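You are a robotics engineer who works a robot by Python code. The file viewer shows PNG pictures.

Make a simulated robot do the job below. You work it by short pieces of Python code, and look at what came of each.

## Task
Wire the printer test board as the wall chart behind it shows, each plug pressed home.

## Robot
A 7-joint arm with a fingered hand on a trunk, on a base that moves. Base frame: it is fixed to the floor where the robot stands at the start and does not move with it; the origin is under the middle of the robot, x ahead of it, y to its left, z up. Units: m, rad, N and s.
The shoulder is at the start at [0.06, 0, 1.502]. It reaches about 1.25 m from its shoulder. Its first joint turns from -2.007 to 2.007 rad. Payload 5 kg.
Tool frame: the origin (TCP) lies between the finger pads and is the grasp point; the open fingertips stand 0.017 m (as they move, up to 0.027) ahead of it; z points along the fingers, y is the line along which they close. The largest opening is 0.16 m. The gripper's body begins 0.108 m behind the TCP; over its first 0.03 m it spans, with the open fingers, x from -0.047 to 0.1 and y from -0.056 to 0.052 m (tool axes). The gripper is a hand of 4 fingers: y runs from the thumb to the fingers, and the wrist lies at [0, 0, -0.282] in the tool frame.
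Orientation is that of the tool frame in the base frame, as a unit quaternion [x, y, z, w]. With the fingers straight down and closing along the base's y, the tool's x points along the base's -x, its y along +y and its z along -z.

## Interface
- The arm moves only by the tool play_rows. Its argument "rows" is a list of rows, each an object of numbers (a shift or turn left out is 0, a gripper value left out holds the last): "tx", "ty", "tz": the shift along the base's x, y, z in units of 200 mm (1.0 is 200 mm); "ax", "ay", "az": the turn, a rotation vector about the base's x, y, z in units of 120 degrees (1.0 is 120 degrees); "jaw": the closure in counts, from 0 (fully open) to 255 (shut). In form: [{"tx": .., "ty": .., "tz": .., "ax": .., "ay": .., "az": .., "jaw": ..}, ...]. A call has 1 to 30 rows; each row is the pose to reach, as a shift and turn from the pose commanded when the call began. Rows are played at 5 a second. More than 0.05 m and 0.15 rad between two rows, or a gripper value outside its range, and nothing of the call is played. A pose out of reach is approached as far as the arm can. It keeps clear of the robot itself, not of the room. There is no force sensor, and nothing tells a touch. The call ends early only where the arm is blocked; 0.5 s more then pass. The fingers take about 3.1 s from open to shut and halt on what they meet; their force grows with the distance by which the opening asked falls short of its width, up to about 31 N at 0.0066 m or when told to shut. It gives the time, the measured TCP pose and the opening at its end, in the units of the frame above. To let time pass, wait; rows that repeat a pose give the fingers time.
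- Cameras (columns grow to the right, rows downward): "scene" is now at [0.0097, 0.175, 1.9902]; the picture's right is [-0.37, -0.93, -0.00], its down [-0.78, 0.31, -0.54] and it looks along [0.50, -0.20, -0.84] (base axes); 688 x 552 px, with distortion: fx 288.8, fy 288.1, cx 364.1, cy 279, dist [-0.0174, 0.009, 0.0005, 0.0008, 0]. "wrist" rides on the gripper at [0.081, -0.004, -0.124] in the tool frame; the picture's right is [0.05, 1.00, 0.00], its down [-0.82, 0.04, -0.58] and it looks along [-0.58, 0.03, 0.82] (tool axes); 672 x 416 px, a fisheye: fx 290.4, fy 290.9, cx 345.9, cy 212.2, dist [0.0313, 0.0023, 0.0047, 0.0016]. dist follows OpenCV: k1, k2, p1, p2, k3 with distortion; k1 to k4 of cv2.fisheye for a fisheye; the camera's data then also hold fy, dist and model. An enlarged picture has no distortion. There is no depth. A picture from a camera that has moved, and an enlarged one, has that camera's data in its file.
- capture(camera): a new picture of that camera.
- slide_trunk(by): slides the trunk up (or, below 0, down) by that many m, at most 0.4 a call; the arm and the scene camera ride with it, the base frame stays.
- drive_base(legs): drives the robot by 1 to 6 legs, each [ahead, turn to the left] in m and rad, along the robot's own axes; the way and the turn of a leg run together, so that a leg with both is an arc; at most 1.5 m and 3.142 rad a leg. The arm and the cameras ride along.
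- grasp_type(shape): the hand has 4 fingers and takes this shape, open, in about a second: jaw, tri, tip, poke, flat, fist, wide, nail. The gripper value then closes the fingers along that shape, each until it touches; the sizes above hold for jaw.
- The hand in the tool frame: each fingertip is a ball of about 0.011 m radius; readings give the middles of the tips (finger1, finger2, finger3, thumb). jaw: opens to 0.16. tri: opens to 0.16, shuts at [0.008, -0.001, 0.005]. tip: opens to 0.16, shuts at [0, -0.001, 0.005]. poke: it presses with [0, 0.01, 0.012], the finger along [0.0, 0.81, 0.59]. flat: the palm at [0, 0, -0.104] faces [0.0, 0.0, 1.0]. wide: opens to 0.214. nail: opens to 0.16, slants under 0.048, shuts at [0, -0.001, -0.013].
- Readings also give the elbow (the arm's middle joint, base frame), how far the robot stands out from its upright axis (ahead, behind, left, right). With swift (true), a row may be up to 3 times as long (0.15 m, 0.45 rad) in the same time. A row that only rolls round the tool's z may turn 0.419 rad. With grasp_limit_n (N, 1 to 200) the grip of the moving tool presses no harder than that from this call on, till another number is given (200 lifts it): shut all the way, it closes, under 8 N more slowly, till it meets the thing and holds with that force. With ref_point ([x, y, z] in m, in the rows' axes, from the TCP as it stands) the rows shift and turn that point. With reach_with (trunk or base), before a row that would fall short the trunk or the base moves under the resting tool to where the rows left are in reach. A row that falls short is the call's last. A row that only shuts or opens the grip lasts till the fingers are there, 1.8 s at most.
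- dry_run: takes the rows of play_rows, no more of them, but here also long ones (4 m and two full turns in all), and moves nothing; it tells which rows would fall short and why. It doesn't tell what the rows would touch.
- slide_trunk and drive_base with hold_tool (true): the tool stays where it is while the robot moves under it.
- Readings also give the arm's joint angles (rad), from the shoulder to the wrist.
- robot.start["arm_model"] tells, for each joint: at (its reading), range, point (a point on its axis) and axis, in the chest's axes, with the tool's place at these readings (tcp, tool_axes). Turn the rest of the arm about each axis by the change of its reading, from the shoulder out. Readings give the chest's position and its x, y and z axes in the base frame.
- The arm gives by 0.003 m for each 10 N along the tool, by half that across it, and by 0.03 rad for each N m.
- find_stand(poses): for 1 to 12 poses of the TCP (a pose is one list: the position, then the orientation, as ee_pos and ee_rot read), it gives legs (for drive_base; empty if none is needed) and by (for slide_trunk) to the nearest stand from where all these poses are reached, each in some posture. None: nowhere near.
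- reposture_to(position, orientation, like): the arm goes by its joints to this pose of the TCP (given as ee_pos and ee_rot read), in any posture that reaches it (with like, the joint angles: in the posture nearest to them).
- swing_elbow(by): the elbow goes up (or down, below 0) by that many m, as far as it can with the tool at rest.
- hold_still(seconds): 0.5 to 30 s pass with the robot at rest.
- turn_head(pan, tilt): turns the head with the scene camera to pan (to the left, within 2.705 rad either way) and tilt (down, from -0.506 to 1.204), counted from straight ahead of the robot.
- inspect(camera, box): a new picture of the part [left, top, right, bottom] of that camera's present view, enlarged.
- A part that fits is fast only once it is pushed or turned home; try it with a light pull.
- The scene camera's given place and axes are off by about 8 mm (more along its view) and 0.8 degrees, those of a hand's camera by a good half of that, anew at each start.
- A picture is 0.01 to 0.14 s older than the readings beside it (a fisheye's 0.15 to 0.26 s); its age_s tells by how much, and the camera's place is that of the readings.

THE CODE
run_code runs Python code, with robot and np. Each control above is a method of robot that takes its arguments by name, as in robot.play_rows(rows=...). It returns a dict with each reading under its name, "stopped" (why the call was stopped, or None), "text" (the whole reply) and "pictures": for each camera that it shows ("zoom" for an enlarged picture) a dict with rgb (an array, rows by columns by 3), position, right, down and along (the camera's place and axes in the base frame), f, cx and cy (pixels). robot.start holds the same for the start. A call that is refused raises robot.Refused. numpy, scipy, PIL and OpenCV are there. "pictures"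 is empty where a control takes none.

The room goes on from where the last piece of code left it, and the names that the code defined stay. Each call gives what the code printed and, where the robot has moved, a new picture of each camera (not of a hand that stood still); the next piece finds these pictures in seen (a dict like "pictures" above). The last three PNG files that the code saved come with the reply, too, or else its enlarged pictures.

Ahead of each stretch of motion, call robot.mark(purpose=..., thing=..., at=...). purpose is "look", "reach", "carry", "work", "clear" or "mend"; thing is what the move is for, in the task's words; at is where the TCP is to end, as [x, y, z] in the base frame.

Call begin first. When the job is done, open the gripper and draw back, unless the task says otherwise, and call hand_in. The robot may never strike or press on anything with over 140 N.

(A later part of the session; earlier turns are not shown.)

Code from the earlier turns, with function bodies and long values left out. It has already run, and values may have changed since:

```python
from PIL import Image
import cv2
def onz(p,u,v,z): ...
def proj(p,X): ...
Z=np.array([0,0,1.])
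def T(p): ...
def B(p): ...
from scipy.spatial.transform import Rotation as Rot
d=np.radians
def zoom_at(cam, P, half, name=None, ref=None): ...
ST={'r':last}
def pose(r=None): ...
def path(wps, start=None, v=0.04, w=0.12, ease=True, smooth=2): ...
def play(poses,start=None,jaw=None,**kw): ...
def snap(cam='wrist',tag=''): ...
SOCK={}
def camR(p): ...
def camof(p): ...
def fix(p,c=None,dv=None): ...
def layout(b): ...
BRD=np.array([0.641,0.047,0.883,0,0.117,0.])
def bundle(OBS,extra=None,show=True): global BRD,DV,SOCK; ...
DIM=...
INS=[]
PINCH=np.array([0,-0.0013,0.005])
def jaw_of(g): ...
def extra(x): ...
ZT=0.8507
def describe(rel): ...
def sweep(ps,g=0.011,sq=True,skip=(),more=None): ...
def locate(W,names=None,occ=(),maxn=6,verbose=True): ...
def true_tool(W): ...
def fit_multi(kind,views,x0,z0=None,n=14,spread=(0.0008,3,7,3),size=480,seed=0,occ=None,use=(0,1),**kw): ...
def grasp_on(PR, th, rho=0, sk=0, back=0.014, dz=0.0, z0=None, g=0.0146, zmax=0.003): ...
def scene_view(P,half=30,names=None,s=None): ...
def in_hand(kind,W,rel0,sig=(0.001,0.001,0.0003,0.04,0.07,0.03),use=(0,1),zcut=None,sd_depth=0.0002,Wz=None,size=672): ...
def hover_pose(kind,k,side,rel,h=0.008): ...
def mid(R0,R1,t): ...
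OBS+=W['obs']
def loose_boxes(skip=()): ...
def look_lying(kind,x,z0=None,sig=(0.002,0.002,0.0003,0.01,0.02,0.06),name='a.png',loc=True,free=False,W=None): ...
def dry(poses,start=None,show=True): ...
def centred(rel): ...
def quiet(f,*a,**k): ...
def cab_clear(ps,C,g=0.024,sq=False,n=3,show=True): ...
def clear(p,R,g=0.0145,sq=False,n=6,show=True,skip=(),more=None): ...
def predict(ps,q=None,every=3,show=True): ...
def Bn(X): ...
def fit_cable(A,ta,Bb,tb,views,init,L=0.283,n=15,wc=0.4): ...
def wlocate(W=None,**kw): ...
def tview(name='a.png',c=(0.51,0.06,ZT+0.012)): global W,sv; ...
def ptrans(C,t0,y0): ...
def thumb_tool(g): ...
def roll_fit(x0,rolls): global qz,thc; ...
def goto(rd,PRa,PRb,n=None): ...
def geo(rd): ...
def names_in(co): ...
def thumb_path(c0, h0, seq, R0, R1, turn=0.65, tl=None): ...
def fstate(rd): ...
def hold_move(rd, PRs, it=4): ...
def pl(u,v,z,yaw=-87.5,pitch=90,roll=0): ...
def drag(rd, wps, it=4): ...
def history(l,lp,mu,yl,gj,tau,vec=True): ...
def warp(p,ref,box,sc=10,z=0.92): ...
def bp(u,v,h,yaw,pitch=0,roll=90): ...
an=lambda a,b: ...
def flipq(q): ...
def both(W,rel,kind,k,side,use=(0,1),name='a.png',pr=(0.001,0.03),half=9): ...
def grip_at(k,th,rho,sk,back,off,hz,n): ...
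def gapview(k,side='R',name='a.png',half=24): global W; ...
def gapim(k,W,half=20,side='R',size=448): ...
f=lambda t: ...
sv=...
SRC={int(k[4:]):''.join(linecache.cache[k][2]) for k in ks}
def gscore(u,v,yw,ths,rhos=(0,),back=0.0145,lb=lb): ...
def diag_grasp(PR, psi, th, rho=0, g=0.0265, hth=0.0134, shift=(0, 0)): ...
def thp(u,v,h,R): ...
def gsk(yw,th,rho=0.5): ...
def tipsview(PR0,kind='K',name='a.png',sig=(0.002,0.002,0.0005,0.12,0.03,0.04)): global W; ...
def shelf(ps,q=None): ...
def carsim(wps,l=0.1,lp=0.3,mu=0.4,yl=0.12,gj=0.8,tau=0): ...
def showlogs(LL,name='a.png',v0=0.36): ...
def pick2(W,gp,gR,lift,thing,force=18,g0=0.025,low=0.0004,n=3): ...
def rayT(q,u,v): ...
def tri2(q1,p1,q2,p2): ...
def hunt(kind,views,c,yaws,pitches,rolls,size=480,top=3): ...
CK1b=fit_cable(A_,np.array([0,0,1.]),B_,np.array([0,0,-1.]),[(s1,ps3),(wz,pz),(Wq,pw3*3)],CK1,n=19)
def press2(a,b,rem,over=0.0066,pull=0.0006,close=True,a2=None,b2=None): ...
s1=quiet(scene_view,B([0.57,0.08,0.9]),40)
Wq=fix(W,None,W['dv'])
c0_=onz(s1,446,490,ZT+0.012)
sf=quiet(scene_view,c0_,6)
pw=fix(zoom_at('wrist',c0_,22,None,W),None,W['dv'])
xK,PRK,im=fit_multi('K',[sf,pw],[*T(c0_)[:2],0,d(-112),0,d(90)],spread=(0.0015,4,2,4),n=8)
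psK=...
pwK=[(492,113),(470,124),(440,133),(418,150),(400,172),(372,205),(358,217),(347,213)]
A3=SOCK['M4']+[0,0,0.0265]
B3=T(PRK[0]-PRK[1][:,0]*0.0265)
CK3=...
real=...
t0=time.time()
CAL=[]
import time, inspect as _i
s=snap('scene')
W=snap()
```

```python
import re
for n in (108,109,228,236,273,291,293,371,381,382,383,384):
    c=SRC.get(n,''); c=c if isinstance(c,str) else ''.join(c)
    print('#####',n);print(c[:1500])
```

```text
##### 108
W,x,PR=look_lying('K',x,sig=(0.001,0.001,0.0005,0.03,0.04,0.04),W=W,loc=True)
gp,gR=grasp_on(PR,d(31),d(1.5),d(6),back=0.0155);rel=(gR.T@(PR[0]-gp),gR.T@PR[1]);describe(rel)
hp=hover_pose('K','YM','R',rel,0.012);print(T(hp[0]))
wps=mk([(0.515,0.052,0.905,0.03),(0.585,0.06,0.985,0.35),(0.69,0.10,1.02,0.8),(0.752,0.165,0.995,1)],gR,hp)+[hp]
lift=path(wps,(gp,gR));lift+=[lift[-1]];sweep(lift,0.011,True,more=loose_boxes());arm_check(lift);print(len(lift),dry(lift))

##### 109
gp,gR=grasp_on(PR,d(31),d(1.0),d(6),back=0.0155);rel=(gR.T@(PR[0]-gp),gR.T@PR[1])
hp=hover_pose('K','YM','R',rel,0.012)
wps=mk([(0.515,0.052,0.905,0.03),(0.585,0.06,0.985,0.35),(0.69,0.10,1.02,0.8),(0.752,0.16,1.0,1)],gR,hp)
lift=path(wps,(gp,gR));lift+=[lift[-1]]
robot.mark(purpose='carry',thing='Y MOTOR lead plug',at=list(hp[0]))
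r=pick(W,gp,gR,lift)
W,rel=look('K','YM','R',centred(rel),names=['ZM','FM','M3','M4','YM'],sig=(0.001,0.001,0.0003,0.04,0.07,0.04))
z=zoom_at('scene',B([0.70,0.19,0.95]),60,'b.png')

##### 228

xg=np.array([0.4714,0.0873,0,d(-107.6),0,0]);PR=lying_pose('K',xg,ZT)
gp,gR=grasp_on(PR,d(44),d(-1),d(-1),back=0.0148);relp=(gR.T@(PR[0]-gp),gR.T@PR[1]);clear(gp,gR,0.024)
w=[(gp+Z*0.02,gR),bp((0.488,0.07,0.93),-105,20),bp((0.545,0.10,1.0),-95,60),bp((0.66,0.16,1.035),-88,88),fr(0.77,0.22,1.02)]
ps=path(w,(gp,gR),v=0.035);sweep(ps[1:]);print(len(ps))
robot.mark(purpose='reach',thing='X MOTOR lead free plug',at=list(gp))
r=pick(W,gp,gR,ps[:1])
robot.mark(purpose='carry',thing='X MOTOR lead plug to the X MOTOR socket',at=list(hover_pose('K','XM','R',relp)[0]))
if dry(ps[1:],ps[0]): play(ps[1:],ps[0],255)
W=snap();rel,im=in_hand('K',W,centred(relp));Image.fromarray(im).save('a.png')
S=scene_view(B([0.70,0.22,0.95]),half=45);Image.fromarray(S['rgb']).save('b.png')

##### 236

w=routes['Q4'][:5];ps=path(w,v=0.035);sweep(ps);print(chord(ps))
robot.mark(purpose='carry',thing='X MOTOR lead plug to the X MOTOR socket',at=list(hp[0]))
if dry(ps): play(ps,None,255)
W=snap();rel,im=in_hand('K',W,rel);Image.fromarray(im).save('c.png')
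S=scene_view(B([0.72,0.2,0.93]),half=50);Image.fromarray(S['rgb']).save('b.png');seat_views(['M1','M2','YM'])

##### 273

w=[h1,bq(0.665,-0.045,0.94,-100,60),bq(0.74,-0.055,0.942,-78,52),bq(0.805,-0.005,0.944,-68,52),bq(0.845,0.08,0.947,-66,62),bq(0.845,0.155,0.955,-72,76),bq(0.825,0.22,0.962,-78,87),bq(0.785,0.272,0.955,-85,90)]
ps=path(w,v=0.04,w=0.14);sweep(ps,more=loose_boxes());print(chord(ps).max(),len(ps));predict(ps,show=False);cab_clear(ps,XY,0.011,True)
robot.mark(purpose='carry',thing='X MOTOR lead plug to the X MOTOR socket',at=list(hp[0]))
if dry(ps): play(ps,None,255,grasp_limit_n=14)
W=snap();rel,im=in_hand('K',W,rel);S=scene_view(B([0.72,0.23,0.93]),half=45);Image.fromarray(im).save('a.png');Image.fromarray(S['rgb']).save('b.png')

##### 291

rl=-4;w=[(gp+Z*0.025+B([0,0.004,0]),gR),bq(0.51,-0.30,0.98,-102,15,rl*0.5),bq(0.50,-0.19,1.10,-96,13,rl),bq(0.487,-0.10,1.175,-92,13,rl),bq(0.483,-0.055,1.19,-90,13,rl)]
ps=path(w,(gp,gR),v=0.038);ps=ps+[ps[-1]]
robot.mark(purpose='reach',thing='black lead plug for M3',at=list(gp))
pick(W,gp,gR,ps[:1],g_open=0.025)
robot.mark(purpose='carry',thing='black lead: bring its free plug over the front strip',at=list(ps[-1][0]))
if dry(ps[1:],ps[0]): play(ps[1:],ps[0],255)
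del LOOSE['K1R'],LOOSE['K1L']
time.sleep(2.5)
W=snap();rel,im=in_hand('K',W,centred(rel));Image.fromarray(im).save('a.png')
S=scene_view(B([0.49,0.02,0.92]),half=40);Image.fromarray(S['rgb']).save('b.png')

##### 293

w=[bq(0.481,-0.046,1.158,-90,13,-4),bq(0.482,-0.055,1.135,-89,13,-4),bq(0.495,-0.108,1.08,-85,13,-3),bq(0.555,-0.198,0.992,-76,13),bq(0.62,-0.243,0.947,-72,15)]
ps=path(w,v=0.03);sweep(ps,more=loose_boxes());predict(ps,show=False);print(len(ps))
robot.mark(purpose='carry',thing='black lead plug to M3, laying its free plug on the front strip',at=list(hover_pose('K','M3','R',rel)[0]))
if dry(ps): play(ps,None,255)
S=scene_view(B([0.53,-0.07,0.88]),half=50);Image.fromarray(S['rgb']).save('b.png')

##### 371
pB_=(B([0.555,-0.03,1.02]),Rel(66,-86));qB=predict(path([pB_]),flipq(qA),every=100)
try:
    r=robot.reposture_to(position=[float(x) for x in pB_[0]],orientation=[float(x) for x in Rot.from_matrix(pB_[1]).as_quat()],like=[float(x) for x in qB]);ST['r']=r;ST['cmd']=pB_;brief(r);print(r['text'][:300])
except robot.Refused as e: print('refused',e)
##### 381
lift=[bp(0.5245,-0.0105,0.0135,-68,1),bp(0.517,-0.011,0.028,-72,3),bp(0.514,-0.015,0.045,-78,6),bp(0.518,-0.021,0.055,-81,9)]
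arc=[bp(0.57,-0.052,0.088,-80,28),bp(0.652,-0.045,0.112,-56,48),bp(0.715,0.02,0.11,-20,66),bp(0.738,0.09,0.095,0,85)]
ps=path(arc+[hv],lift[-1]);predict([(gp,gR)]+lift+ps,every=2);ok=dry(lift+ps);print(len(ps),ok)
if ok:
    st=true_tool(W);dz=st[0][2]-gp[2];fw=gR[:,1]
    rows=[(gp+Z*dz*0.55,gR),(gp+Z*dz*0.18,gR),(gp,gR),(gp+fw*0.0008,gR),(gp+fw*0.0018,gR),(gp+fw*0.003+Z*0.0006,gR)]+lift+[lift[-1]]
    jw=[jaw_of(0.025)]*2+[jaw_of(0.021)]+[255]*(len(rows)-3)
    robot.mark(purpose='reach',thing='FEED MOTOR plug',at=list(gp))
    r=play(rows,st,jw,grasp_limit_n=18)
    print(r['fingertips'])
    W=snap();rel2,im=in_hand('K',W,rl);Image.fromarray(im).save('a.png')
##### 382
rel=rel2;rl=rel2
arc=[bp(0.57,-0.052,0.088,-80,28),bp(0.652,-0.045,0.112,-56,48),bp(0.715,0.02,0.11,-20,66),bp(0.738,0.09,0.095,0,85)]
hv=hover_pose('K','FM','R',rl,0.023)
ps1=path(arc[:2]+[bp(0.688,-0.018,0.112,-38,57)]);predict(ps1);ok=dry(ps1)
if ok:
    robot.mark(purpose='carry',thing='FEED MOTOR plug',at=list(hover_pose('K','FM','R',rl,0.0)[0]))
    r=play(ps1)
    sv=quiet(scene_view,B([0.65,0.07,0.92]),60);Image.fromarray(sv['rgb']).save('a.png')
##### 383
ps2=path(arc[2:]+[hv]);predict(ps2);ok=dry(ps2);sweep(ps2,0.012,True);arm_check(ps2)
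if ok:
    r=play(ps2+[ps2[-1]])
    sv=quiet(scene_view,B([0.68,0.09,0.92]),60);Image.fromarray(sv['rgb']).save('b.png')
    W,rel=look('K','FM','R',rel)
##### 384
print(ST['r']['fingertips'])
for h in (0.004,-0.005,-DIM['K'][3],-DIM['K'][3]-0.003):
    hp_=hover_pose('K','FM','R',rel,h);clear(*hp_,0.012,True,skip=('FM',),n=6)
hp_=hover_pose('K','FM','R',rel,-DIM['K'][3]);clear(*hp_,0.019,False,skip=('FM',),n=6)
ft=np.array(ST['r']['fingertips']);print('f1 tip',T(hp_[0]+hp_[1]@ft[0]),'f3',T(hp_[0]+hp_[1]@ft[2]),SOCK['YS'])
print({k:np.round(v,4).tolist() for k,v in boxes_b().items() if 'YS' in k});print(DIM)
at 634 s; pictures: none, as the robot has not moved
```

```python
print(xK,T(PRK[0]));print(np.round(CK3,3))
def yawed(PR,dy,back=0.015):
    c=PR[0]-PR[1][:,0]*back;Rz=Rot.from_rotvec(Z*d(dy)).as_matrix();return c+Rz@(PR[0]-c),Rz@PR[1]
for dy in (0,10,20):
    for th in (33,36,40):
        gp,gR=grasp_on(yawed(PRK,dy),d(th),0,0,back=0.0155,g=0.0142)
        c=[o for o in clear(gp,gR,0.024,False,show=False,more=loose_boxes()) if not(o[1] in('thtip','f2tip') and o[2]=='table')]
        c2=[o for o in clear(gp,gR,0.012,True,show=False,more=loose_boxes()) if not(o[1] in('thtip','f2tip') and o[2]=='table')]
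        print(dy,th,c[:3],c2[:2]);cab_clear([(gp,gR)],CK3,0.024,False,1)
```

```text
[ 0.4858  0.0721 -0.0001 -1.9845  0.0426  1.587 ] [0.4858 0.0721 0.858 ]
[[0.626 0.089 0.914]
 [0.628 0.098 0.932]
 [0.623 0.117 0.937]
 [0.615 0.135 0.937]
 [0.606 0.153 0.932]
 [0.597 0.168 0.922]
 [0.586 0.18  0.909]
 [0.574 0.186 0.894]
 [0.561 0.186 0.879]
 [0.548 0.179 0.865]
 [0.536 0.166 0.855]
 [0.525 0.149 0.852]
 [0.516 0.132 0.854]
 [0.506 0.114 0.857]
 [0.496 0.096 0.859]]
  pinch over axis mm 4.0, finger3 over table mm -14.6, hand elevation 35
0 33 [(-0.1, 'f3m', 'table'), (6.4, 'thpip', 'pcb'), (7.2, 'wj', 'leftwall')] [(-9.2, 'f3dip', 'table'), (7.2, 'wj', 'leftwall')]
  cable [(np.float64(-7.0), 0, 'body', [0.584, 0.181, 0.906])]
  pinch over axis mm 4.0, finger3 over table mm -12.9, hand elevation 38
0 36 [(2.6, 'f3m', 'table'), (8.8, 'thpip', 'pcb'), (10.7, 'thpip', 'board')] [(-9.5, 'f3dip', 'table'), (10.3, 'thpip', 'board')]
  cable [(np.float64(-2.2), 0, 'body', [0.586, 0.18, 0.909])]
  pinch over axis mm 4.0, finger3 over table mm -10.7, hand elevation 42
0 40 [(6.2, 'f3m', 'table'), (11.8, 'thpip', 'pcb'), (13.7, 'thpip', 'board')] [(-9.8, 'f3dip', 'table'), (13.3, 'thpip', 'board')]
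  cable [(np.float64(4.4), 0, 'body', [0.59, 0.176, 0.914])]
  pinch over axis mm 4.0, finger3 over table mm -14.6, hand elevation 35
10 33 [(-5.3, 'wj', 'leftwall'), (5.5, 'f3pip', 'table'), (8.5, 'thpip', 'pcb')] [(-5.3, 'wj', 'leftwall'), (-1.9, 'f3m', 'table')]
  cable [(np.float64(8.7), 0, 'body', [0.575, 0.186, 0.896])]
  pinch over axis mm 4.0, finger3 over table mm -12.9, hand elevation 38
10 36 [(3.5, 'wj', 'leftwall'), (9.3, 'f3pip', 'table'), (10.6, 'thpip', 'pcb')] [(-0.2, 'f3m', 'table'), (3.5, 'wj', 'leftwall')]
  cable [(np.float64(10.1), 0, 'thtip', [0.496, 0.096, 0.859])]
  pinch over axis mm 4.0, finger3 over table mm -10.7, hand elevation 42
10 40 [(13.4, 'thpip', 'pcb'), (13.5, 'f3m', 'table'), (13.9, 'thpip', 'board')] [(1.7, 'f3dip', 'table'), (14.1, 'thpip', 'board')]
  cable [(np.float64(10.2), 0, 'thtip', [0.496, 0.096, 0.859])]
  pinch over axis mm 4.0, finger3 over table mm -14.6, hand elevation 35
20 33 [(-10.8, 'wj', 'leftwall'), (6.4, 'f3pip', 'table'), (10.0, 'thpip', 'board')] [(-10.8, 'wj', 'leftwall'), (7.1, 'f3m', 'table')]
  cable [(np.float64(8.2), 0, 'thtip', [0.496, 0.096, 0.859])]
  pinch over axis mm 4.0, finger3 over table mm -12.9, hand elevation 38
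20 36 [(-1.8, 'wj', 'leftwall'), (10.1, 'f3pip', 'table'), (12.2, 'thpip', 'board')] [(-1.8, 'wj', 'leftwall'), (8.1, 'f3m', 'table')]
  cable [(np.float64(8.2), 0, 'thtip', [0.496, 0.096, 0.859])]
  pinch over axis mm 4.0, finger3 over table mm -10.7, hand elevation 42
20 40 [(11.1, 'wj', 'leftwall'), (15.0, 'f3pip', 'table'), (15.1, 'thpip', 'board')] [(9.8, 'f3m', 'table'), (11.1, 'wj', 'leftwall')]
  cable [(np.float64(8.2), 0, 'thtip', [0.496, 0.096, 0.859])]
at 634 s; pictures: none, as the robot has not moved
```

```python
for th in (38,40,42):
    PV=yawed(PRK,15);gp,gR=quiet(grasp_on,PV,d(th),0,0,back=0.0155,g=0.0142);rl=(gR.T@(PV[0]-gp),gR.T@PV[1])
    c=[o for o in clear(gp,gR,0.012,True,show=False,more=loose_boxes()) if not(o[1] in('thtip','f2tip') and o[2]=='table')];print(th,c[:3])
    hp_=hover_pose('K','ZM','R',rl,-DIM['K'][3]);clear(*hp_,0.012,True,skip=('ZM',),n=6);clear(*hp_,0.019,False,skip=('ZM',),n=6)
    cab_clear([hp_],CK1b,0.012,True,1)
describe(rl)
print(np.round(CK1b,3))
sv=quiet(scene_view,B([0.68,0.16,0.92]),45);Image.fromarray(sv['rgb']).save('a.png')
```

```text
38 [(4.9, 'f3m', 'table'), (6.2, 'wj', 'leftwall'), (13.4, 'thpip', 'board')]
   [(0.1, 'f1dip', 'motFM'), (6.9, 'f1d', 'leverXS'), (7.2, 'f1tip', 'XS'), (7.5, 'f1tip', 'board'), (8.6, 'f1tip', 'swXS'), (9.6, 'f1m', 'shaftFM')]
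   [(7.6, 'thdip', 'bootYM'), (7.7, 'f1tip', 'leverXS'), (8.0, 'thdip', 'plugYM'), (8.3, 'f1pip', 'shaftFM'), (8.8, 'f2dip', 'plugFM'), (9.0, 'f2dip', 'bootFM')]
  cable [(np.float64(3.1), 0, 'f3dip', [0.729, 0.095, 0.936])]
40 [(6.0, 'f3m', 'table'), (12.8, 'wj', 'leftwall'), (14.9, 'thpip', 'board')]
   [(0.1, 'f1dip', 'motFM'), (5.9, 'f1dip', 'leverXS'), (6.5, 'f1tip', 'XS'), (6.7, 'f1tip', 'board'), (8.4, 'f1tip', 'swXS'), (8.9, 'f1pip', 'shaftFM')]
   [(6.6, 'f1tip', 'leverXS'), (7.3, 'f1pip', 'shaftFM'), (7.8, 'thdip', 'bootYM'), (8.0, 'thdip', 'plugYM'), (8.8, 'f2dip', 'plugFM'), (9.1, 'f2dip', 'bootFM')]
  cable [(np.float64(3.6), 0, 'f3dip', [0.729, 0.095, 0.936])]
42 [(6.6, 'f3dip', 'table'), (16.2, 'thpip', 'board'), (18.2, 'thpip', 'pcb')]
   [(0.1, 'f1dip', 'motFM'), (4.8, 'f1dip', 'leverXS'), (5.9, 'f1tip', 'XS'), (5.9, 'f1tip', 'board'), (7.6, 'thpip', 'shaftYM'), (8.2, 'f1pip', 'shaftFM')]
   [(5.6, 'f1tip', 'leverXS'), (6.5, 'f1pip', 'shaftFM'), (7.8, 'thpip', 'shaftYM'), (7.9, 'thdip', 'plugYM'), (8.0, 'thdip', 'bootYM'), (8.7, 'f2dip', 'plugFM')]
  cable [(np.float64(4.1), 0, 'f3dip', [0.729, 0.095, 0.936])]
 theta 42.0 rho 90.0 skew 0.0  pinch in plug mm [-15.6   4.   -0.3] tip in tool [15.   -1.   27.65]
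[[0.625 0.125 0.914]
 [0.627 0.13  0.929]
 [0.614 0.136 0.935]
 [0.599 0.135 0.931]
 [0.589 0.127 0.922]
 [0.588 0.114 0.914]
 [0.592 0.1   0.907]
 [0.603 0.089 0.902]
 [0.616 0.082 0.9  ]
 [0.632 0.078 0.901]
 [0.646 0.079 0.906]
 [0.661 0.082 0.91 ]
 [0.676 0.086 0.914]
 [0.689 0.091 0.921]
 [0.703 0.093 0.927]
 [0.718 0.092 0.932]
 [0.732 0.098 0.936]
 [0.741 0.108 0.929]
 [0.742 0.113 0.914]]
Traceback (most recent call last):
  File "code463", line 8, in <module>
    sv=quiet(scene_view,B([0.68,0.16,0.92]),45);Image.fromarray(sv['rgb']).save('a.png')
  File "code103", line 3, in quiet
    with contextlib.redirect_stdout(io.StringIO()): return f(*a,**k)
                                                           ~^^^^^^^^
  File "code65", line 3, in scene_view
    s=s or snap('scene');q=fix(s);names=names or [k for k in SOCK if k not in INS]
                           ~~~^^^
  File "code18", line 7, in fix
    c=CAL[camof(p)] if c is None else c
      ~~~^^^^^^^^^^
TypeError: list indices must be integers or slices, not str
at 634 s; pictures: none, as the robot has not moved
```

```python
print(type(CAL),len(CAL))
import linecache
allsrc={k:''.join(v[2]) for k,v in linecache.cache.items() if k.startswith('code') and len(v)>2}
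print(len(allsrc))
def grep(pat,w=220):
    seen_=set()
    for src in (SRC,allsrc):
        for n,c in src.items():
            c=c if isinstance(c,str) else ''.join(c)
            for l in c.split('\n'):
                if re.search(pat,l) and l not in seen_: seen_.add(l);print(n,l[:w])
grep(r'\bCAL\w*')
import gc
for o in gc.get_objects():
    if isinstance(o,dict) and len(o)<=3 and 'scene' in o and 'wrist' in o and isinstance(o['scene'],np.ndarray): print('found',o)
```

```text
<class 'list'> 6
465
18 CAL={'wrist':np.zeros(6),'scene':np.zeros(6)}
18     c=CAL[camof(p)] if c is None else c
18     s=least_squares(f,np.r_[CAL['wrist'],CAL['scene'],BRD,np.zeros(6*len(vs))],x_scale=0.001)
18     x=s.x; CAL['wrist']=x[:6];CAL['scene']=x[6:12];BRD=x[12:18];SOCK=layout(BRD); DV={v:x[18+6*i:24+6*i] for i,v in enumerate(vs)}
56 bundle(OBS,extra,show=False);print(CAL['wrist']*1000,BRD)
code455 INS.remove('M4');t0=time.time();CAL=[]
code455         rd,logs=carsim(real,**prm);er_=np.linalg.norm(logs[-1][0]-CK3,axis=1).mean();CAL.append((er_,prm,rd,logs))
code464 print(type(CAL),len(CAL))
at 634 s; pictures: none, as the robot has not moved
```

```python
grep(r'bundle\(')
pics=[o for o in gc.get_objects() if isinstance(o,dict) and 'rgb' in o and 'position' in o and 'along' in o]
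from collections import defaultdict
gr_=defaultdict(list)
for o in pics: gr_[id(o['rgb'])].append(o)
print(len(pics),len(gr_))
for k,L_ in gr_.items():
    if len(L_)>1:
        for a in L_:
            for b in L_:
                if a is not b and not np.allclose(a['position'],b['position'],atol=1e-7) and np.allclose(np.round(a['position'],4),a['position'],atol=1e-9):
                    R_=camR(a);print(camof(a),np.round(np.r_[R_.T@(np.array(b['position'])-a['position']),Rot.from_matrix(R_.T@camR(b)).as_rotvec()]*1000,4),'dv' in a)
```

```text
18 def bundle(OBS,extra=None,show=True):
18 bundle(OBS)
24 bundle(OBS,extra)
56 bundle(OBS,extra,show=False);print(CAL['wrist']*1000,BRD)
124 118
scene [ 3.1958  0.1775 -0.8875 -1.3772 12.4708 11.6015] False
scene [ 2.8629  3.5202 -3.8451 -1.1312  9.7617  7.4172] False
scene [ 2.1825  1.7068 -6.7784 -1.0346 11.2034  9.906 ] False
wrist [-141.2018   34.6816  141.461  -740.0264   15.4642   14.5886] False
wrist [ 1.0675  4.1857 -4.2375  0.6569 -1.8747 -3.562 ] False
wrist [ 0.7229  3.5369 -3.755  -0.4853  1.7464 -2.3251] False
at 634 s; pictures: none, as the robot has not moved
```

```python
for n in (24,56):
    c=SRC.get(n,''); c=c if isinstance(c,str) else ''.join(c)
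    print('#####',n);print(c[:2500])
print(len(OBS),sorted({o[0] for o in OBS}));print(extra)
grep(r'\bOBS\s*[+=]');grep(r'\bextra\s*=[^N(]|def extra');grep(r'\bDVS\s*=')
nm_={id(v):k for k,v in globals().items() if isinstance(v,dict)}
for k,L_ in gr_.items():
    if len(L_)>1: print([(nm_.get(id(a)),camof(a)) for a in L_])
print([(nm_.get(id(a)),camof(a)) for a in pics if not np.allclose(np.round(a['position'],4),a['position'],atol=1e-9)])
```

```text
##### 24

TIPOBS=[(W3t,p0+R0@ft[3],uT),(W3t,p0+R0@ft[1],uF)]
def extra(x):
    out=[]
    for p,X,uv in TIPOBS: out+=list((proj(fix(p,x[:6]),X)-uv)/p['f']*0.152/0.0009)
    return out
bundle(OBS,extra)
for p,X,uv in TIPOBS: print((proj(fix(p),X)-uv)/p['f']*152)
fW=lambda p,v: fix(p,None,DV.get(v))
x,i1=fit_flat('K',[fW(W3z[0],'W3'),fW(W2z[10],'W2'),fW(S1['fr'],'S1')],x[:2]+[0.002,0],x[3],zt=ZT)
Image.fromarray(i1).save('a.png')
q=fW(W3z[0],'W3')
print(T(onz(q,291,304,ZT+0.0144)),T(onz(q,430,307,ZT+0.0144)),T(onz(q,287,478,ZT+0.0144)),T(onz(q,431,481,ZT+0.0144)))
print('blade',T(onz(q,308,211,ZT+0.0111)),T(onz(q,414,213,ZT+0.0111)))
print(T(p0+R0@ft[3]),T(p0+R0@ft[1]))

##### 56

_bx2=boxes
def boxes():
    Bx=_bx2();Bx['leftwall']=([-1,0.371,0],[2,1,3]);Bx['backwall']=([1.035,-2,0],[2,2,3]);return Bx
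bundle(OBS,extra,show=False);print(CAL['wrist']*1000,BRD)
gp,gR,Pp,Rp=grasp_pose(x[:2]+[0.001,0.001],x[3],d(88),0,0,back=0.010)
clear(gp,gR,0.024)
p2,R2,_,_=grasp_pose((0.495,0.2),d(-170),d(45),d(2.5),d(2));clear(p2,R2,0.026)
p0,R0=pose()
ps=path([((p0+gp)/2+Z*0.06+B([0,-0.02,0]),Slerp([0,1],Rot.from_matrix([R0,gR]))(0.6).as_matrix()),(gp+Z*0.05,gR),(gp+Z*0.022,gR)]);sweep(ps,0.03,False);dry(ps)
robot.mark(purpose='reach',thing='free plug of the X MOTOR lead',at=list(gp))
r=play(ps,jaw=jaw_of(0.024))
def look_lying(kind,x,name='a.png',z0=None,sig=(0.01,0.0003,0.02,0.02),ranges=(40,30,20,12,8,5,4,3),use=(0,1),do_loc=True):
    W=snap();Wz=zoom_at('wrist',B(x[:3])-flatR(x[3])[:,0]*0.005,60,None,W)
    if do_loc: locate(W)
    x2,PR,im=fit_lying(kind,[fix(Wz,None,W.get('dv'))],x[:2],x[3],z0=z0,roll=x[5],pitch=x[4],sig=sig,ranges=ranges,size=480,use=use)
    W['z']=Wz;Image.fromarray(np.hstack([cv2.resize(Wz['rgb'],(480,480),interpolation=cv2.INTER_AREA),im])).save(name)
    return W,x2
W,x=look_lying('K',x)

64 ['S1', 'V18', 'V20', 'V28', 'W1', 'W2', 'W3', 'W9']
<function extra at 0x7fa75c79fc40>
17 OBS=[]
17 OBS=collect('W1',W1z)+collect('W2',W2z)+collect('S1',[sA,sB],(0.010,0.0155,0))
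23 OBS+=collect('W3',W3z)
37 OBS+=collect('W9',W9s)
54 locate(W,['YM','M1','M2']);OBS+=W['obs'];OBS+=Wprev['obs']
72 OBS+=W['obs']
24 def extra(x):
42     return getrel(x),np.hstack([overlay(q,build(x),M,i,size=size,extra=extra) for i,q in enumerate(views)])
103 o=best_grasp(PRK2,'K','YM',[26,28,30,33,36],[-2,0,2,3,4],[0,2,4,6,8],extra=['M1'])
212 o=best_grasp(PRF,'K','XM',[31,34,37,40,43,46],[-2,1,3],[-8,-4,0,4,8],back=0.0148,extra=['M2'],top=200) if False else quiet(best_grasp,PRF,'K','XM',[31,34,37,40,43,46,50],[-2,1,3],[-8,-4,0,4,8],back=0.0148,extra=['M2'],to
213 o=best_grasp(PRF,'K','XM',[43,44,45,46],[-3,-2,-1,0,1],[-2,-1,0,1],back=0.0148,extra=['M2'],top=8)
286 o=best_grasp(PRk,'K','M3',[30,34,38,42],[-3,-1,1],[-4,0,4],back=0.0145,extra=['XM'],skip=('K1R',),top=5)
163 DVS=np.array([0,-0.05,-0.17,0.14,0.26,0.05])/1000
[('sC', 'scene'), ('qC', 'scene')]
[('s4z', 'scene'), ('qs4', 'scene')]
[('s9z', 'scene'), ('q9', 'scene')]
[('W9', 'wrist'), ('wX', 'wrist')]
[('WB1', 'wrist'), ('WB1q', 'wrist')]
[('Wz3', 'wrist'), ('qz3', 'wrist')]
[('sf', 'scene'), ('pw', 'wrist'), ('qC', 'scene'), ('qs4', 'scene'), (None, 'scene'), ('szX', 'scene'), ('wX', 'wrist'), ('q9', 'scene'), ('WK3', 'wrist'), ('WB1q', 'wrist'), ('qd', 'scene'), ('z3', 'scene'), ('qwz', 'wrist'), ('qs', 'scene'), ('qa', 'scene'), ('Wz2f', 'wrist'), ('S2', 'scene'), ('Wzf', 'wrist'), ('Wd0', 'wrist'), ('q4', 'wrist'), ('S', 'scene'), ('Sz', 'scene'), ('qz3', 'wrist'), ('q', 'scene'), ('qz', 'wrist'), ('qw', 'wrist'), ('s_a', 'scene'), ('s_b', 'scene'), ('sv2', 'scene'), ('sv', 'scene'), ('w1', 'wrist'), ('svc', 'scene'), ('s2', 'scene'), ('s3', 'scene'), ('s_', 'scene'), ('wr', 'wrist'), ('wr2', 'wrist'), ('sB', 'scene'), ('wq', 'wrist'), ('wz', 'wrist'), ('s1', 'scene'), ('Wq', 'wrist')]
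at 634 s; pictures: none, as the robot has not moved
```

```python
grep(r'\b(qC|qs4|q9|WB1q|qz3)\s*=',260)
_keep=(BRD.copy(),{k:v.copy() for k,v in SOCK.items()},dict(DV))
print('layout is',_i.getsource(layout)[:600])
res_={}
for lab,ob in (('all',OBS),('to56',[o for o in OBS if o[0]!='V28'])):
    CAL={'wrist':np.zeros(6),'scene':np.zeros(6)};BRD=_keep[0].copy()
    try:
        bundle(ob,extra,show=False);res_[lab]={k:v.copy() for k,v in CAL.items()};print(lab,{k:np.round(v*1000,4) for k,v in CAL.items()},BRD)
    finally:
        BRD,SOCK,DV=_keep[0].copy(),{k:v.copy() for k,v in _keep[1].items()},dict(_keep[2])
print('DV keys',list(DV))
```

```text
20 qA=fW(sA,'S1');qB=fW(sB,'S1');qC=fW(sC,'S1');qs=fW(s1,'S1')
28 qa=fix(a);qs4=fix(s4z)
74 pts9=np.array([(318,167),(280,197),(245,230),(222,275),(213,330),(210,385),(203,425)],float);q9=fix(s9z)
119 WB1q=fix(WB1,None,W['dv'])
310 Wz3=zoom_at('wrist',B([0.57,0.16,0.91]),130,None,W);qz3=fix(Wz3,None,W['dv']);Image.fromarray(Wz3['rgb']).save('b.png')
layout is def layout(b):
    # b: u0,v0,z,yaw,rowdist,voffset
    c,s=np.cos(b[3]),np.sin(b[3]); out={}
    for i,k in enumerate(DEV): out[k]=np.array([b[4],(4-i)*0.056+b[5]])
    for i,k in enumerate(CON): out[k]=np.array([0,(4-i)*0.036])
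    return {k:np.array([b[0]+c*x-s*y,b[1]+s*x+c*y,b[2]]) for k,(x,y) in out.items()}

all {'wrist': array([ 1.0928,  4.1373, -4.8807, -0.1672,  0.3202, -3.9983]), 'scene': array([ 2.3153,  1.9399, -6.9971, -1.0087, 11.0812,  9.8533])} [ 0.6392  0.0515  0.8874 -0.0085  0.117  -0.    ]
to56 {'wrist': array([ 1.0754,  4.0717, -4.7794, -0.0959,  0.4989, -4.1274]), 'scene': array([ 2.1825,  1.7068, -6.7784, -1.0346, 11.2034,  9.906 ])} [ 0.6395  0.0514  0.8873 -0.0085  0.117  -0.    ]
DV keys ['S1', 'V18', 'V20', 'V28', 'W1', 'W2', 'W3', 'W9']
at 634 s; pictures: none, as the robot has not moved
```

```python
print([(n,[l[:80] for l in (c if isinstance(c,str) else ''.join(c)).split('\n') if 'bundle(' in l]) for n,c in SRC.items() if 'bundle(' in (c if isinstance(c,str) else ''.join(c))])
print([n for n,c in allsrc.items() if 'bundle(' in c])
c=SRC[72];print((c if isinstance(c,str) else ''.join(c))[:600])
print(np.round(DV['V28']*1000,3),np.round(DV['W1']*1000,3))
CAL={k:v.copy() for k,v in res_['to56'].items()};CAL_BACKUP={k:v.copy() for k,v in CAL.items()}
W=snap();locate(W);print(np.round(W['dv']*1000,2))
sv=scene_view(B([0.68,0.16,0.92]),45);Image.fromarray(sv['rgb']).save('a.png')
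```

```text
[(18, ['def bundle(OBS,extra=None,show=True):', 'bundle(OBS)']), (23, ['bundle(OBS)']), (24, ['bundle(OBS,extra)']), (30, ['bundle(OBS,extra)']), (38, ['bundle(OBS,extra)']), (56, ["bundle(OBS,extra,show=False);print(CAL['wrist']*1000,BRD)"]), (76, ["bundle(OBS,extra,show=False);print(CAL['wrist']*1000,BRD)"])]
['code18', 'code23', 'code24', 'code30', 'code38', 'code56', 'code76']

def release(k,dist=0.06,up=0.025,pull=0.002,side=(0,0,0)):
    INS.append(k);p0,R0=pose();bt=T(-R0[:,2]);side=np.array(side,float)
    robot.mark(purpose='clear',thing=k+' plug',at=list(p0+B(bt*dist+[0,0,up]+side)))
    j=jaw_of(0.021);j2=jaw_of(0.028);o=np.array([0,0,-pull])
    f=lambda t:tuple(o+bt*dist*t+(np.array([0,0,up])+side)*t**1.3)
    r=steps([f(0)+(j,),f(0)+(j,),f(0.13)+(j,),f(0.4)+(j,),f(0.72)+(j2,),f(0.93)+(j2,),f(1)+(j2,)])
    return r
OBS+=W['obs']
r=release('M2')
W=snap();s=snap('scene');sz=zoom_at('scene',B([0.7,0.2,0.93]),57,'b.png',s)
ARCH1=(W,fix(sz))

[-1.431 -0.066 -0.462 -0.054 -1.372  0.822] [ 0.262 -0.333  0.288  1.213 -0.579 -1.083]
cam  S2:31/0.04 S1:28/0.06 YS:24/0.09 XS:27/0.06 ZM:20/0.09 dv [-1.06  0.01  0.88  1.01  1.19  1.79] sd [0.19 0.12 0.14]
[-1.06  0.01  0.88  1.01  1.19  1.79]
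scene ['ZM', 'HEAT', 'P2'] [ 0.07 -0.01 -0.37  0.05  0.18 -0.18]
at 634 s; pictures: a.png
```

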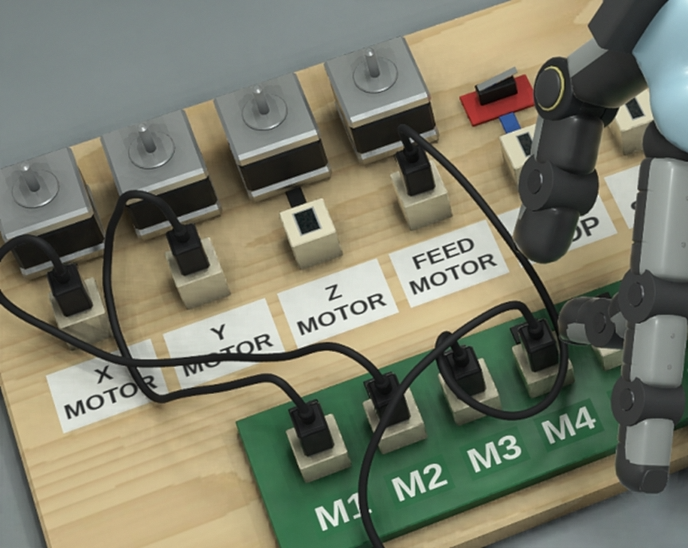

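```python
CAL={k:v.copy() for k,v in res_['all'].items()};CAL_BACKUP={k:v.copy() for k,v in CAL.items()}
W=snap();locate(W)
sv=scene_view(PRK[0]-PRK[1][:,0]*0.005,9)
wq=fix(zoom_at('wrist',PRK[0]-PRK[1][:,0]*0.005,30,None,W),None,W['dv'])
xK,PRK,im=fit_multi('K',[sv,wq],xK,ZT,n=6);Image.fromarray(im).save('a.png')
PV=yawed(PRK,15);gp,gR=grasp_on(PV,d(39),0,0,back=0.0155,g=0.0142);rl=(gR.T@(PV[0]-gp),gR.T@PV[1]);rel=rl
p0,R0=pose()
w=[(p0+B([-0.012,-0.012,0.035]),mid(R0,gR,0.12)),(B([0.55,0.03,0.985]),mid(R0,gR,0.45)),(gp+B([0.004,-0.012,0.075]),mid(R0,gR,0.85)),(gp+Z*0.022,gR)]
ps=path(w);sweep(ps,0.026,False,more=loose_boxes());cab_clear(ps,CK3,0.026);cab_clear(ps,CK1b,0.026);predict(ps);shelf(ps);print(dry(ps),len(ps))
```

```text
cam  S2:31/0.05 S1:30/0.06 YS:24/0.06 XS:30/0.07 ZM:23/0.03 dv [-1.02 -0.07  0.97  0.97  0.98  1.6 ] sd [0.17 0.11 0.14]
scene ['ZM', 'HEAT', 'P2'] [ 0.07 -0.07 -0.29  0.17  0.18 -0.12]
scores [(1493, [-113.0, 2.0, 91.0]), (1489, [-113.0, 2.0, 91.0]), (1485, [-113.0, 2.0, 91.0]), (1414, [-114.0, -1.0, 91.0])]
front [0.4858 0.0722 0.8581] yaw,pitch,roll [-113.3    2.1   91. ] lift -0.06
  pinch over axis mm 4.0, finger3 over table mm -11.5, hand elevation 41
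  min clearance [((7.9, 'wj', 'leftwall'), 14), ((15.8, 'wj', 'leftwall'), 13), ((33.2, 'thtip', 'bootM4'), 0)]
  cable [(np.float64(21.2), 14, 'thtip', [0.496, 0.096, 0.859]), (np.float64(26.7), 0, 'thtip', [0.629, 0.094, 0.928]), (np.float64(29.0), 13, 'thtip', [0.496, 0.096, 0.859])]
  cable [(np.float64(13.0), 14, 'thpip', [0.587, 0.12, 0.917]), (np.float64(14.6), 13, 'thpip', [0.587, 0.12, 0.917]), (np.float64(27.3), 12, 'thpip', [0.588, 0.126, 0.921])]
0 [ 1.19  1.39  1.32  2.22  2.08 -0.83  0.71] [ 0.37 -0.44  1.33] 
3 [ 1.1   1.11  1.32  2.33  1.99 -0.87  1.02] [ 0.39 -0.38  1.46] 
6 [ 0.92  0.91  1.25  2.43  1.89 -0.97  1.33] [ 0.43 -0.29  1.55] 
9 [ 0.52  0.9   1.09  2.43  1.87 -1.18  1.7 ] [ 0.52 -0.17  1.54] 
12 [ 0.14  1.07  0.88  2.29  1.91 -1.42  1.93] [ 0.6  -0.03  1.47] 
14 [ 0.04  1.16  0.8   2.21  1.92 -1.49  1.98] [0.62 0.01 1.42] 
  elbow max v 0.01 max u 0.62  min q6 -1.49  q7 0.71..1.98  q5 1.86..2.08
  shelf (with 5 cm for brackets) 0.081  left wall 0.010
True 15
at 634 s; pictures: scene, wrist, a.png
```

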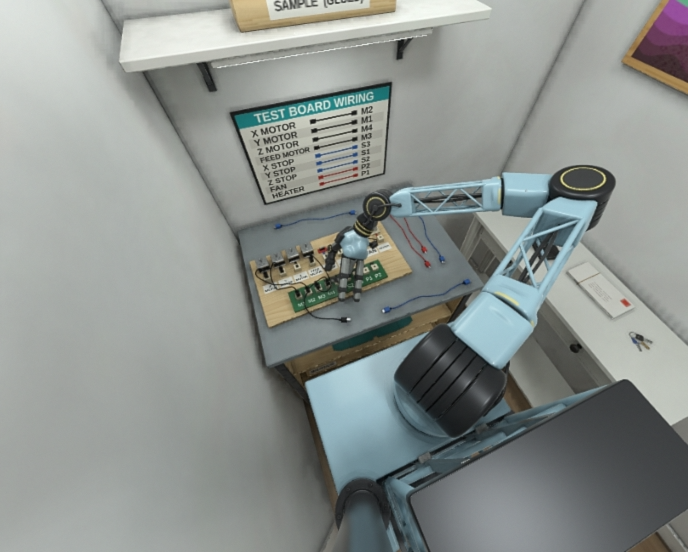

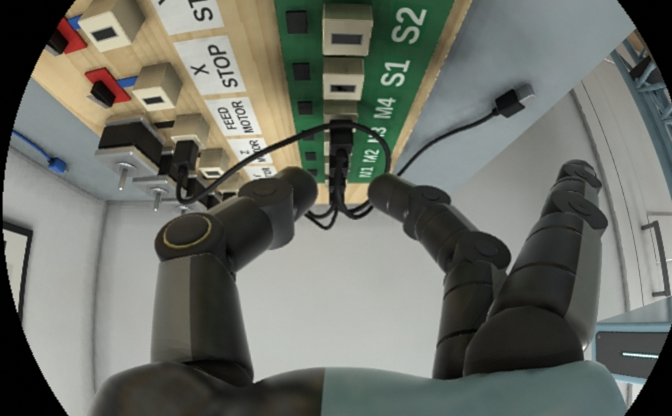

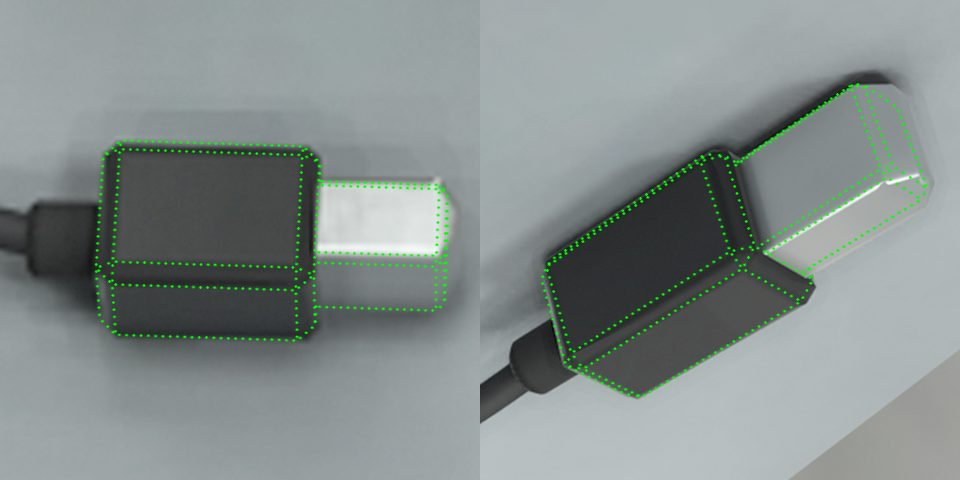

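```python
PV=yawed(PRK,14);gp,gR=grasp_on(PV,d(40),0,0,back=0.0155,g=0.0142);rl=(gR.T@(PV[0]-gp),gR.T@PV[1]);rel=rl
w=[(p0+B([-0.012,-0.012,0.035]),mid(R0,gR,0.12)),(B([0.55,0.03,0.985]),mid(R0,gR,0.45)),(gp+B([0.004,-0.012,0.07]),mid(R0,gR,0.85)),(gp+Z*0.02,gR)]
ps=path(w);ps+=[ps[-1]]
robot.mark(purpose='reach',thing='Z MOTOR plug',at=list(gp))
if dry(ps): play(ps,None,jaw_of(0.026))
W,xK,PRK=look_lying('K',xK,sig=(0.001,0.001,0.0003,0.02,0.03,0.04))
P,R=true_tool(W);print('tool-gp',np.round(T(P-gp)*1000,1),ST['r']['fingertips'])
```

```text
pinch over axis mm 4.0, finger3 over table mm -10.9, hand elevation 42
t 638.0 stop None uvz [0.4918 0.087  0.8851] gap 0.0257 q [0.113, 1.227, 0.869, 2.217, 1.874, -1.553, 2.019] elbow [ 0.63 -0.01  1.39] chest z 1.2533
 err mm [ 0.6 -3.2 -1. ] rot [-0.004   0.0012  0.0051]
cam  S1:27/0.08 S2:31/0.09 S3:27/0.11 P1:16/0.09 XS:6/1.50 P2:18/0.11 dv [ 0.6   0.4  -0.62 -1.91 -0.83  2.02] sd [0.38 0.27 0.41]
search 0.66 (next -) [-0.2 -0.   0.   4.3  8.5 29.1]
search 0.65 (next -) [ 0.   0.1  0.  -8.1  1.4  0.7]
plug front [0.4858 0.0723 0.8582] yaw,pitch,roll [-112.7    0.4   90.7] lift mm -0.0
tool-gp [-0.1 -2.4 20.4] [[0.0299, 0.1254, -0.0144], [-0.0008, 0.0235, 0.0059], [-0.0298, 0.1252, -0.0147], [0.0, -0.026, 0.0042]]
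at 638 s; pictures: scene, wrist, a.png
```

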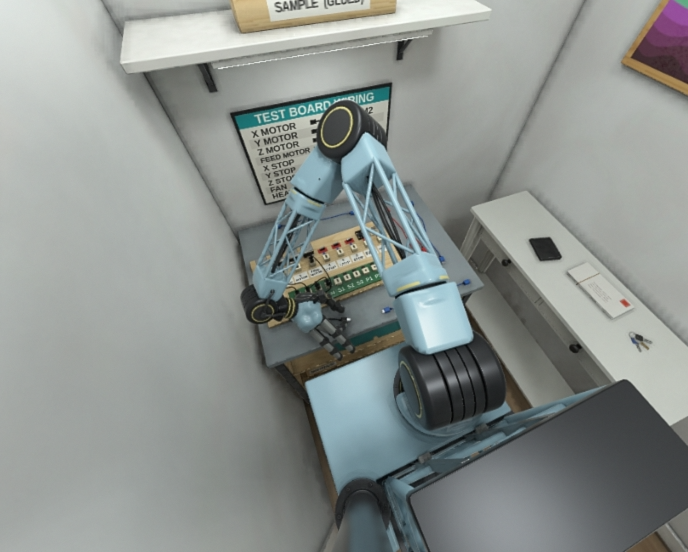

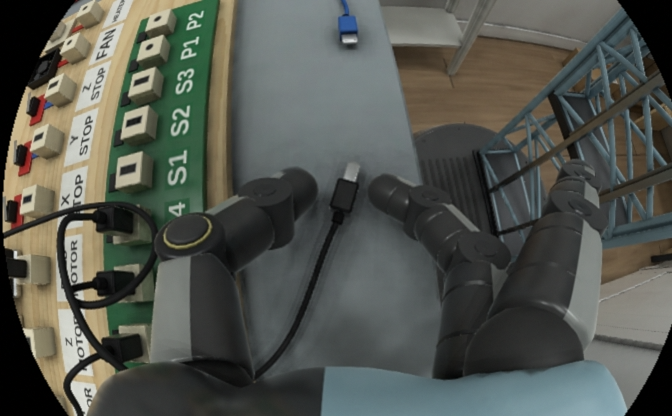

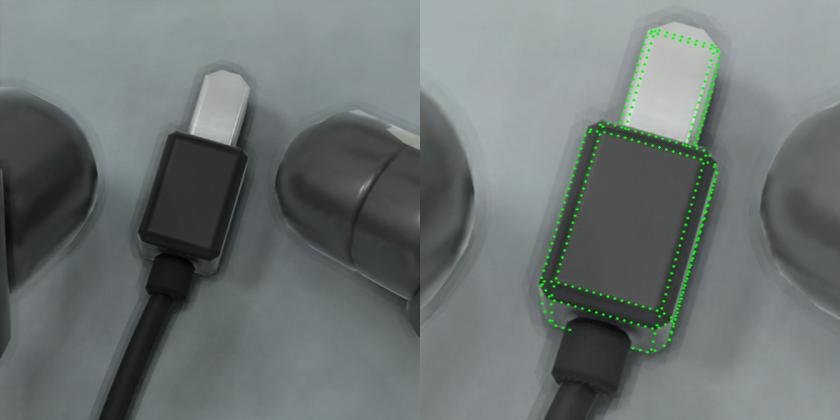

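```python
p,R=pose();wj=p-R[:,2]*0.282;print(T(wj))
s=snap('scene');z=zoom_at('scene',wj,60,None,s);q_=fix(z);im=z['rgb'].copy()
for zz in (ZT,T(wj)[2]):
    pts=proj(q_,Bn(np.array([[u,0.371,zz] for u in np.linspace(0.3,0.8,30)])))
    for pt in pts: cv2.circle(im,tuple(pt.astype(int).tolist()),2,(255,0,0) if zz==ZT else (0,255,0),-1)
Image.fromarray(im).save('a.png')
print(ST['r']['text'][:900])
```

```text
[0.5217 0.295  1.0732]
clock: 638.0
ee_pos: [0.4994, -0.0084, 0.8851]
ee_rot: [-0.521, 0.75, -0.24, -0.33]
finger_gap: 0.0257
shape: tip
fingertips: [[0.0299, 0.1254, -0.0144], [-0.0008, 0.0235, 0.0059], [-0.0298, 0.1252, -0.0147], [0.0, -0.026, 0.0042]]
joint angles: [0.113, 1.227, 0.869, 2.217, 1.874, -1.553, 2.019]
elbow: [0.6159, -0.1346, 1.3936]
joints allow a turn about the tool's z of: [1.047, -5.061]
trunk travel left (down, up): [-0.608, 0.382]
robot x, y, heading: [0.0905, -0.0179, -0.194]
stands out: [0.622, 0.31, 0.354, 0.35]
chest position: [0.089, -0.0166, 1.2533]
chest axes: [[0.9822, -0.1877, -0.0001], [0.1877, 0.9822, -0.0002], [0.0001, 0.0001, 1.0]]
head pan, tilt: [-0.379, 1.004]
at 638 s; pictures: a.png
```

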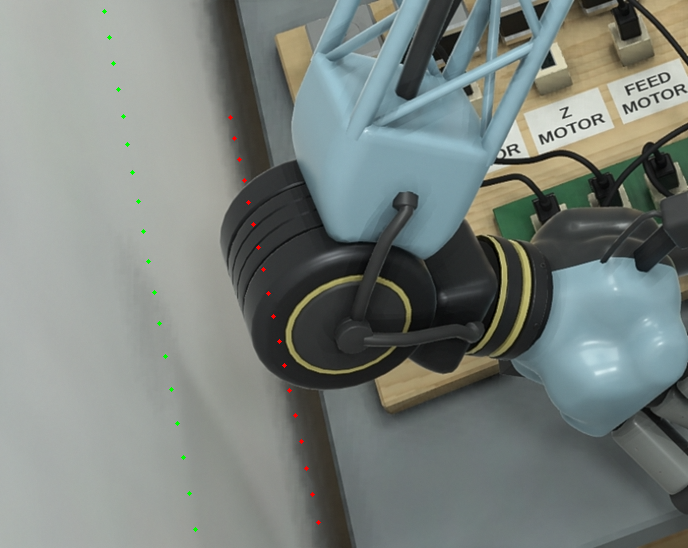

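```python
PV=yawed(PRK,14);gp,gR=grasp_on(PV,d(40),0,0,back=0.0155,g=0.0142);rl=(gR.T@(PV[0]-gp),gR.T@PV[1]);rel=rl
def chord2(ps,k,rl_=None):
    rl_=rl_ or rl
    return np.round([np.linalg.norm(T(p+R@(rl_[0]-rl_[1][:,0]*0.026))-SOCK[k]-[0,0,0.04]) for p,R in ps],3)
def orb(k,az,r,z,yaw,pitch,roll=90): return bp(SOCK[k][0]+r*np.cos(d(az)),SOCK[k][1]+r*np.sin(d(az)),z-ZT,yaw,pitch,roll)
lift=[(gp+Z*0.004,gR),(gp+Z*0.018+B([0,-0.004,0]),gR),bp(0.487,0.052,0.048,-99,5)]
w1=[orb('M4',215,0.18,0.945,-100,18),orb('M4',238,0.215,0.98,-96,32),orb('M4',268,0.228,0.99,-80,42),orb('M4',300,0.228,0.99,-55,42)]
w2=[orb('M4',335,0.226,0.99,-24,42),orb('M4',10,0.222,0.992,6,46),orb('M4',38,0.215,0.995,24,56),bp(0.765,0.215,0.125,18,72)]
hv=hover_pose('K','ZM','R',rl,0.023)
ps1=path(w1,lift[-1]);ps2=path(w2+[(hv[0]+Z*0.025+B([0.004,0.006,0]),mid(w2[-1][1],hv[1],0.9)),hv],ps1[-1])
al=[(gp,gR)]+lift+ps1+ps2
print(chord2(al,'M4'));predict(al,every=4);shelf(al);sweep(al[3:],0.012,True,more=loose_boxes());cab_clear(al[3:],CK1b,0.012,True);print(dry(al),len(ps1),len(ps2))
```

```text
pinch over axis mm 4.5, finger3 over table mm -11.4, hand elevation 40
[0.15  0.148 0.142 0.138 0.142 0.154 0.166 0.18  0.196 0.21  0.219 0.224 0.223 0.219 0.218 0.219 0.222 0.224 0.223 0.222 0.223 0.223 0.222 0.22
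 0.219 0.219 0.22  0.22  0.22  0.221 0.221 0.214 0.204 0.194 0.184 0.171 0.157 0.146 0.141]
0 [ 0.08  1.27  0.84  2.18  1.86 -1.56  2.02] [ 0.64 -0.    1.37] 
4 [ 0.25  1.13  0.94  2.34  1.86 -1.49  1.98] [ 0.61 -0.08  1.44] 
8 [ 0.94  0.88  1.22  2.54  1.74 -1.2   1.54] [ 0.42 -0.29  1.56] 
12 [ 1.22  0.99  1.31  2.3   1.77 -1.11  0.79] [ 0.33 -0.38  1.52] 
16 [ 1.07  1.08  1.3   2.09  1.75 -1.16  0.36] [ 0.4  -0.37  1.48] 
20 [ 0.93  1.14  1.3   1.95  1.74 -1.19  0.07] [ 0.46 -0.34  1.45] 
24 [ 0.77  1.21  1.33  1.83  1.75 -1.22 -0.32] [ 0.52 -0.3   1.42] 
28 [ 0.57  1.27  1.37  1.73  1.83 -1.32 -0.67] [ 0.58 -0.22  1.39] 
32 [ 0.4   1.33  1.35  1.57  2.02 -1.56 -0.82] [ 0.62 -0.15  1.36] 
36 [ 0.39  1.44  1.28  1.38  2.24 -1.74 -0.73] [ 0.63 -0.15  1.31] 
38 [ 0.4   1.49  1.25  1.35  2.26 -1.74 -0.72] [ 0.63 -0.15  1.28] 
  elbow max v -0.00 max u 0.64  min q6 -1.75  q7 -0.83..2.02  q5 1.73..2.26
  shelf (with 5 cm for brackets) 0.061  left wall 0.008
  min clearance [((17.8, 'f1tip', 'motFM'), 35), ((25.9, 'f1tip', 'motFM'), 34), ((32.1, 'f1tip', 'shaftFM'), 33)]
  cable [(np.float64(18.3), 35, 'f3tip', [0.726, 0.094, 0.935]), (np.float64(26.8), 34, 'f3tip', [0.729, 0.095, 0.936]), (np.float64(30.4), 0, 'thpip', [0.587, 0.117, 0.915])]
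True 14 21
at 638 s; pictures: scene, wrist
```

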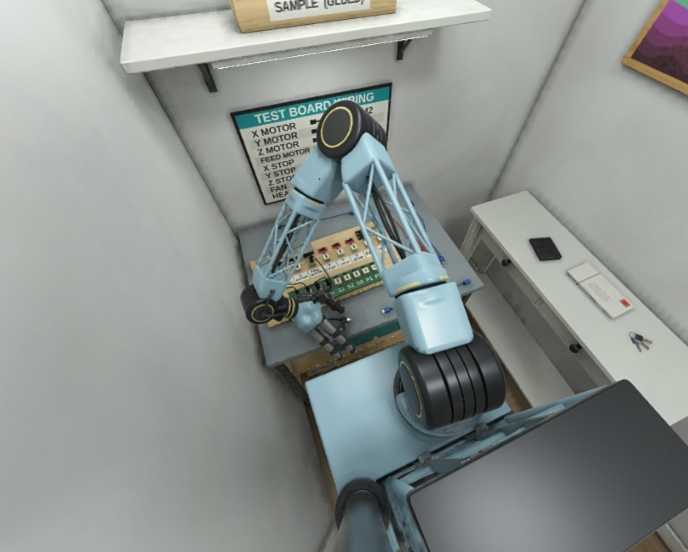

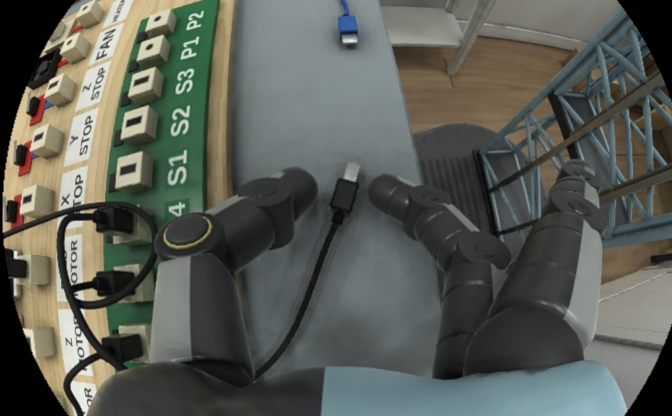

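```python
r=pick2(W,gp,gR,lift+[lift[-1]],'Z MOTOR plug')
print(r['fingertips'])
W=snap();rel2,im=in_hand('K',W,centred(rl));Image.fromarray(im).save('a.png')
```

```text
t 640.9 stop None uvz [0.4878 0.0715 0.9097] gap 0.0112 q [0.19, 1.161, 0.911, 2.283, 1.878, -1.515, 1.974] elbow [ 0.62 -0.05  1.43] chest z 1.2517
 err mm [-1.1  0.9  1.6] rot [0.0019 0.0042 0.0028]
[[0.0292, 0.1031, 0.0016], [0.0012, 0.012, 0.0054], [-0.0291, 0.0957, 0.0037], [0.0003, -0.0177, 0.0038]]
search 0.59 (next 0.58) [  0.1  -0.3   0.2 -31.8 -35.8  -7.4]
d [-0.04  0.13  0.11 -3.23  6.13  1.33] depth 0.11 rms 0.44 n 167
 theta 39.7 rho 87.4 skew -1.7  pinch in plug mm [-15.7   4.8  -0.1] tip in tool [13.55 -0.24 28.87]
at 641 s; pictures: scene, wrist, a.png
```

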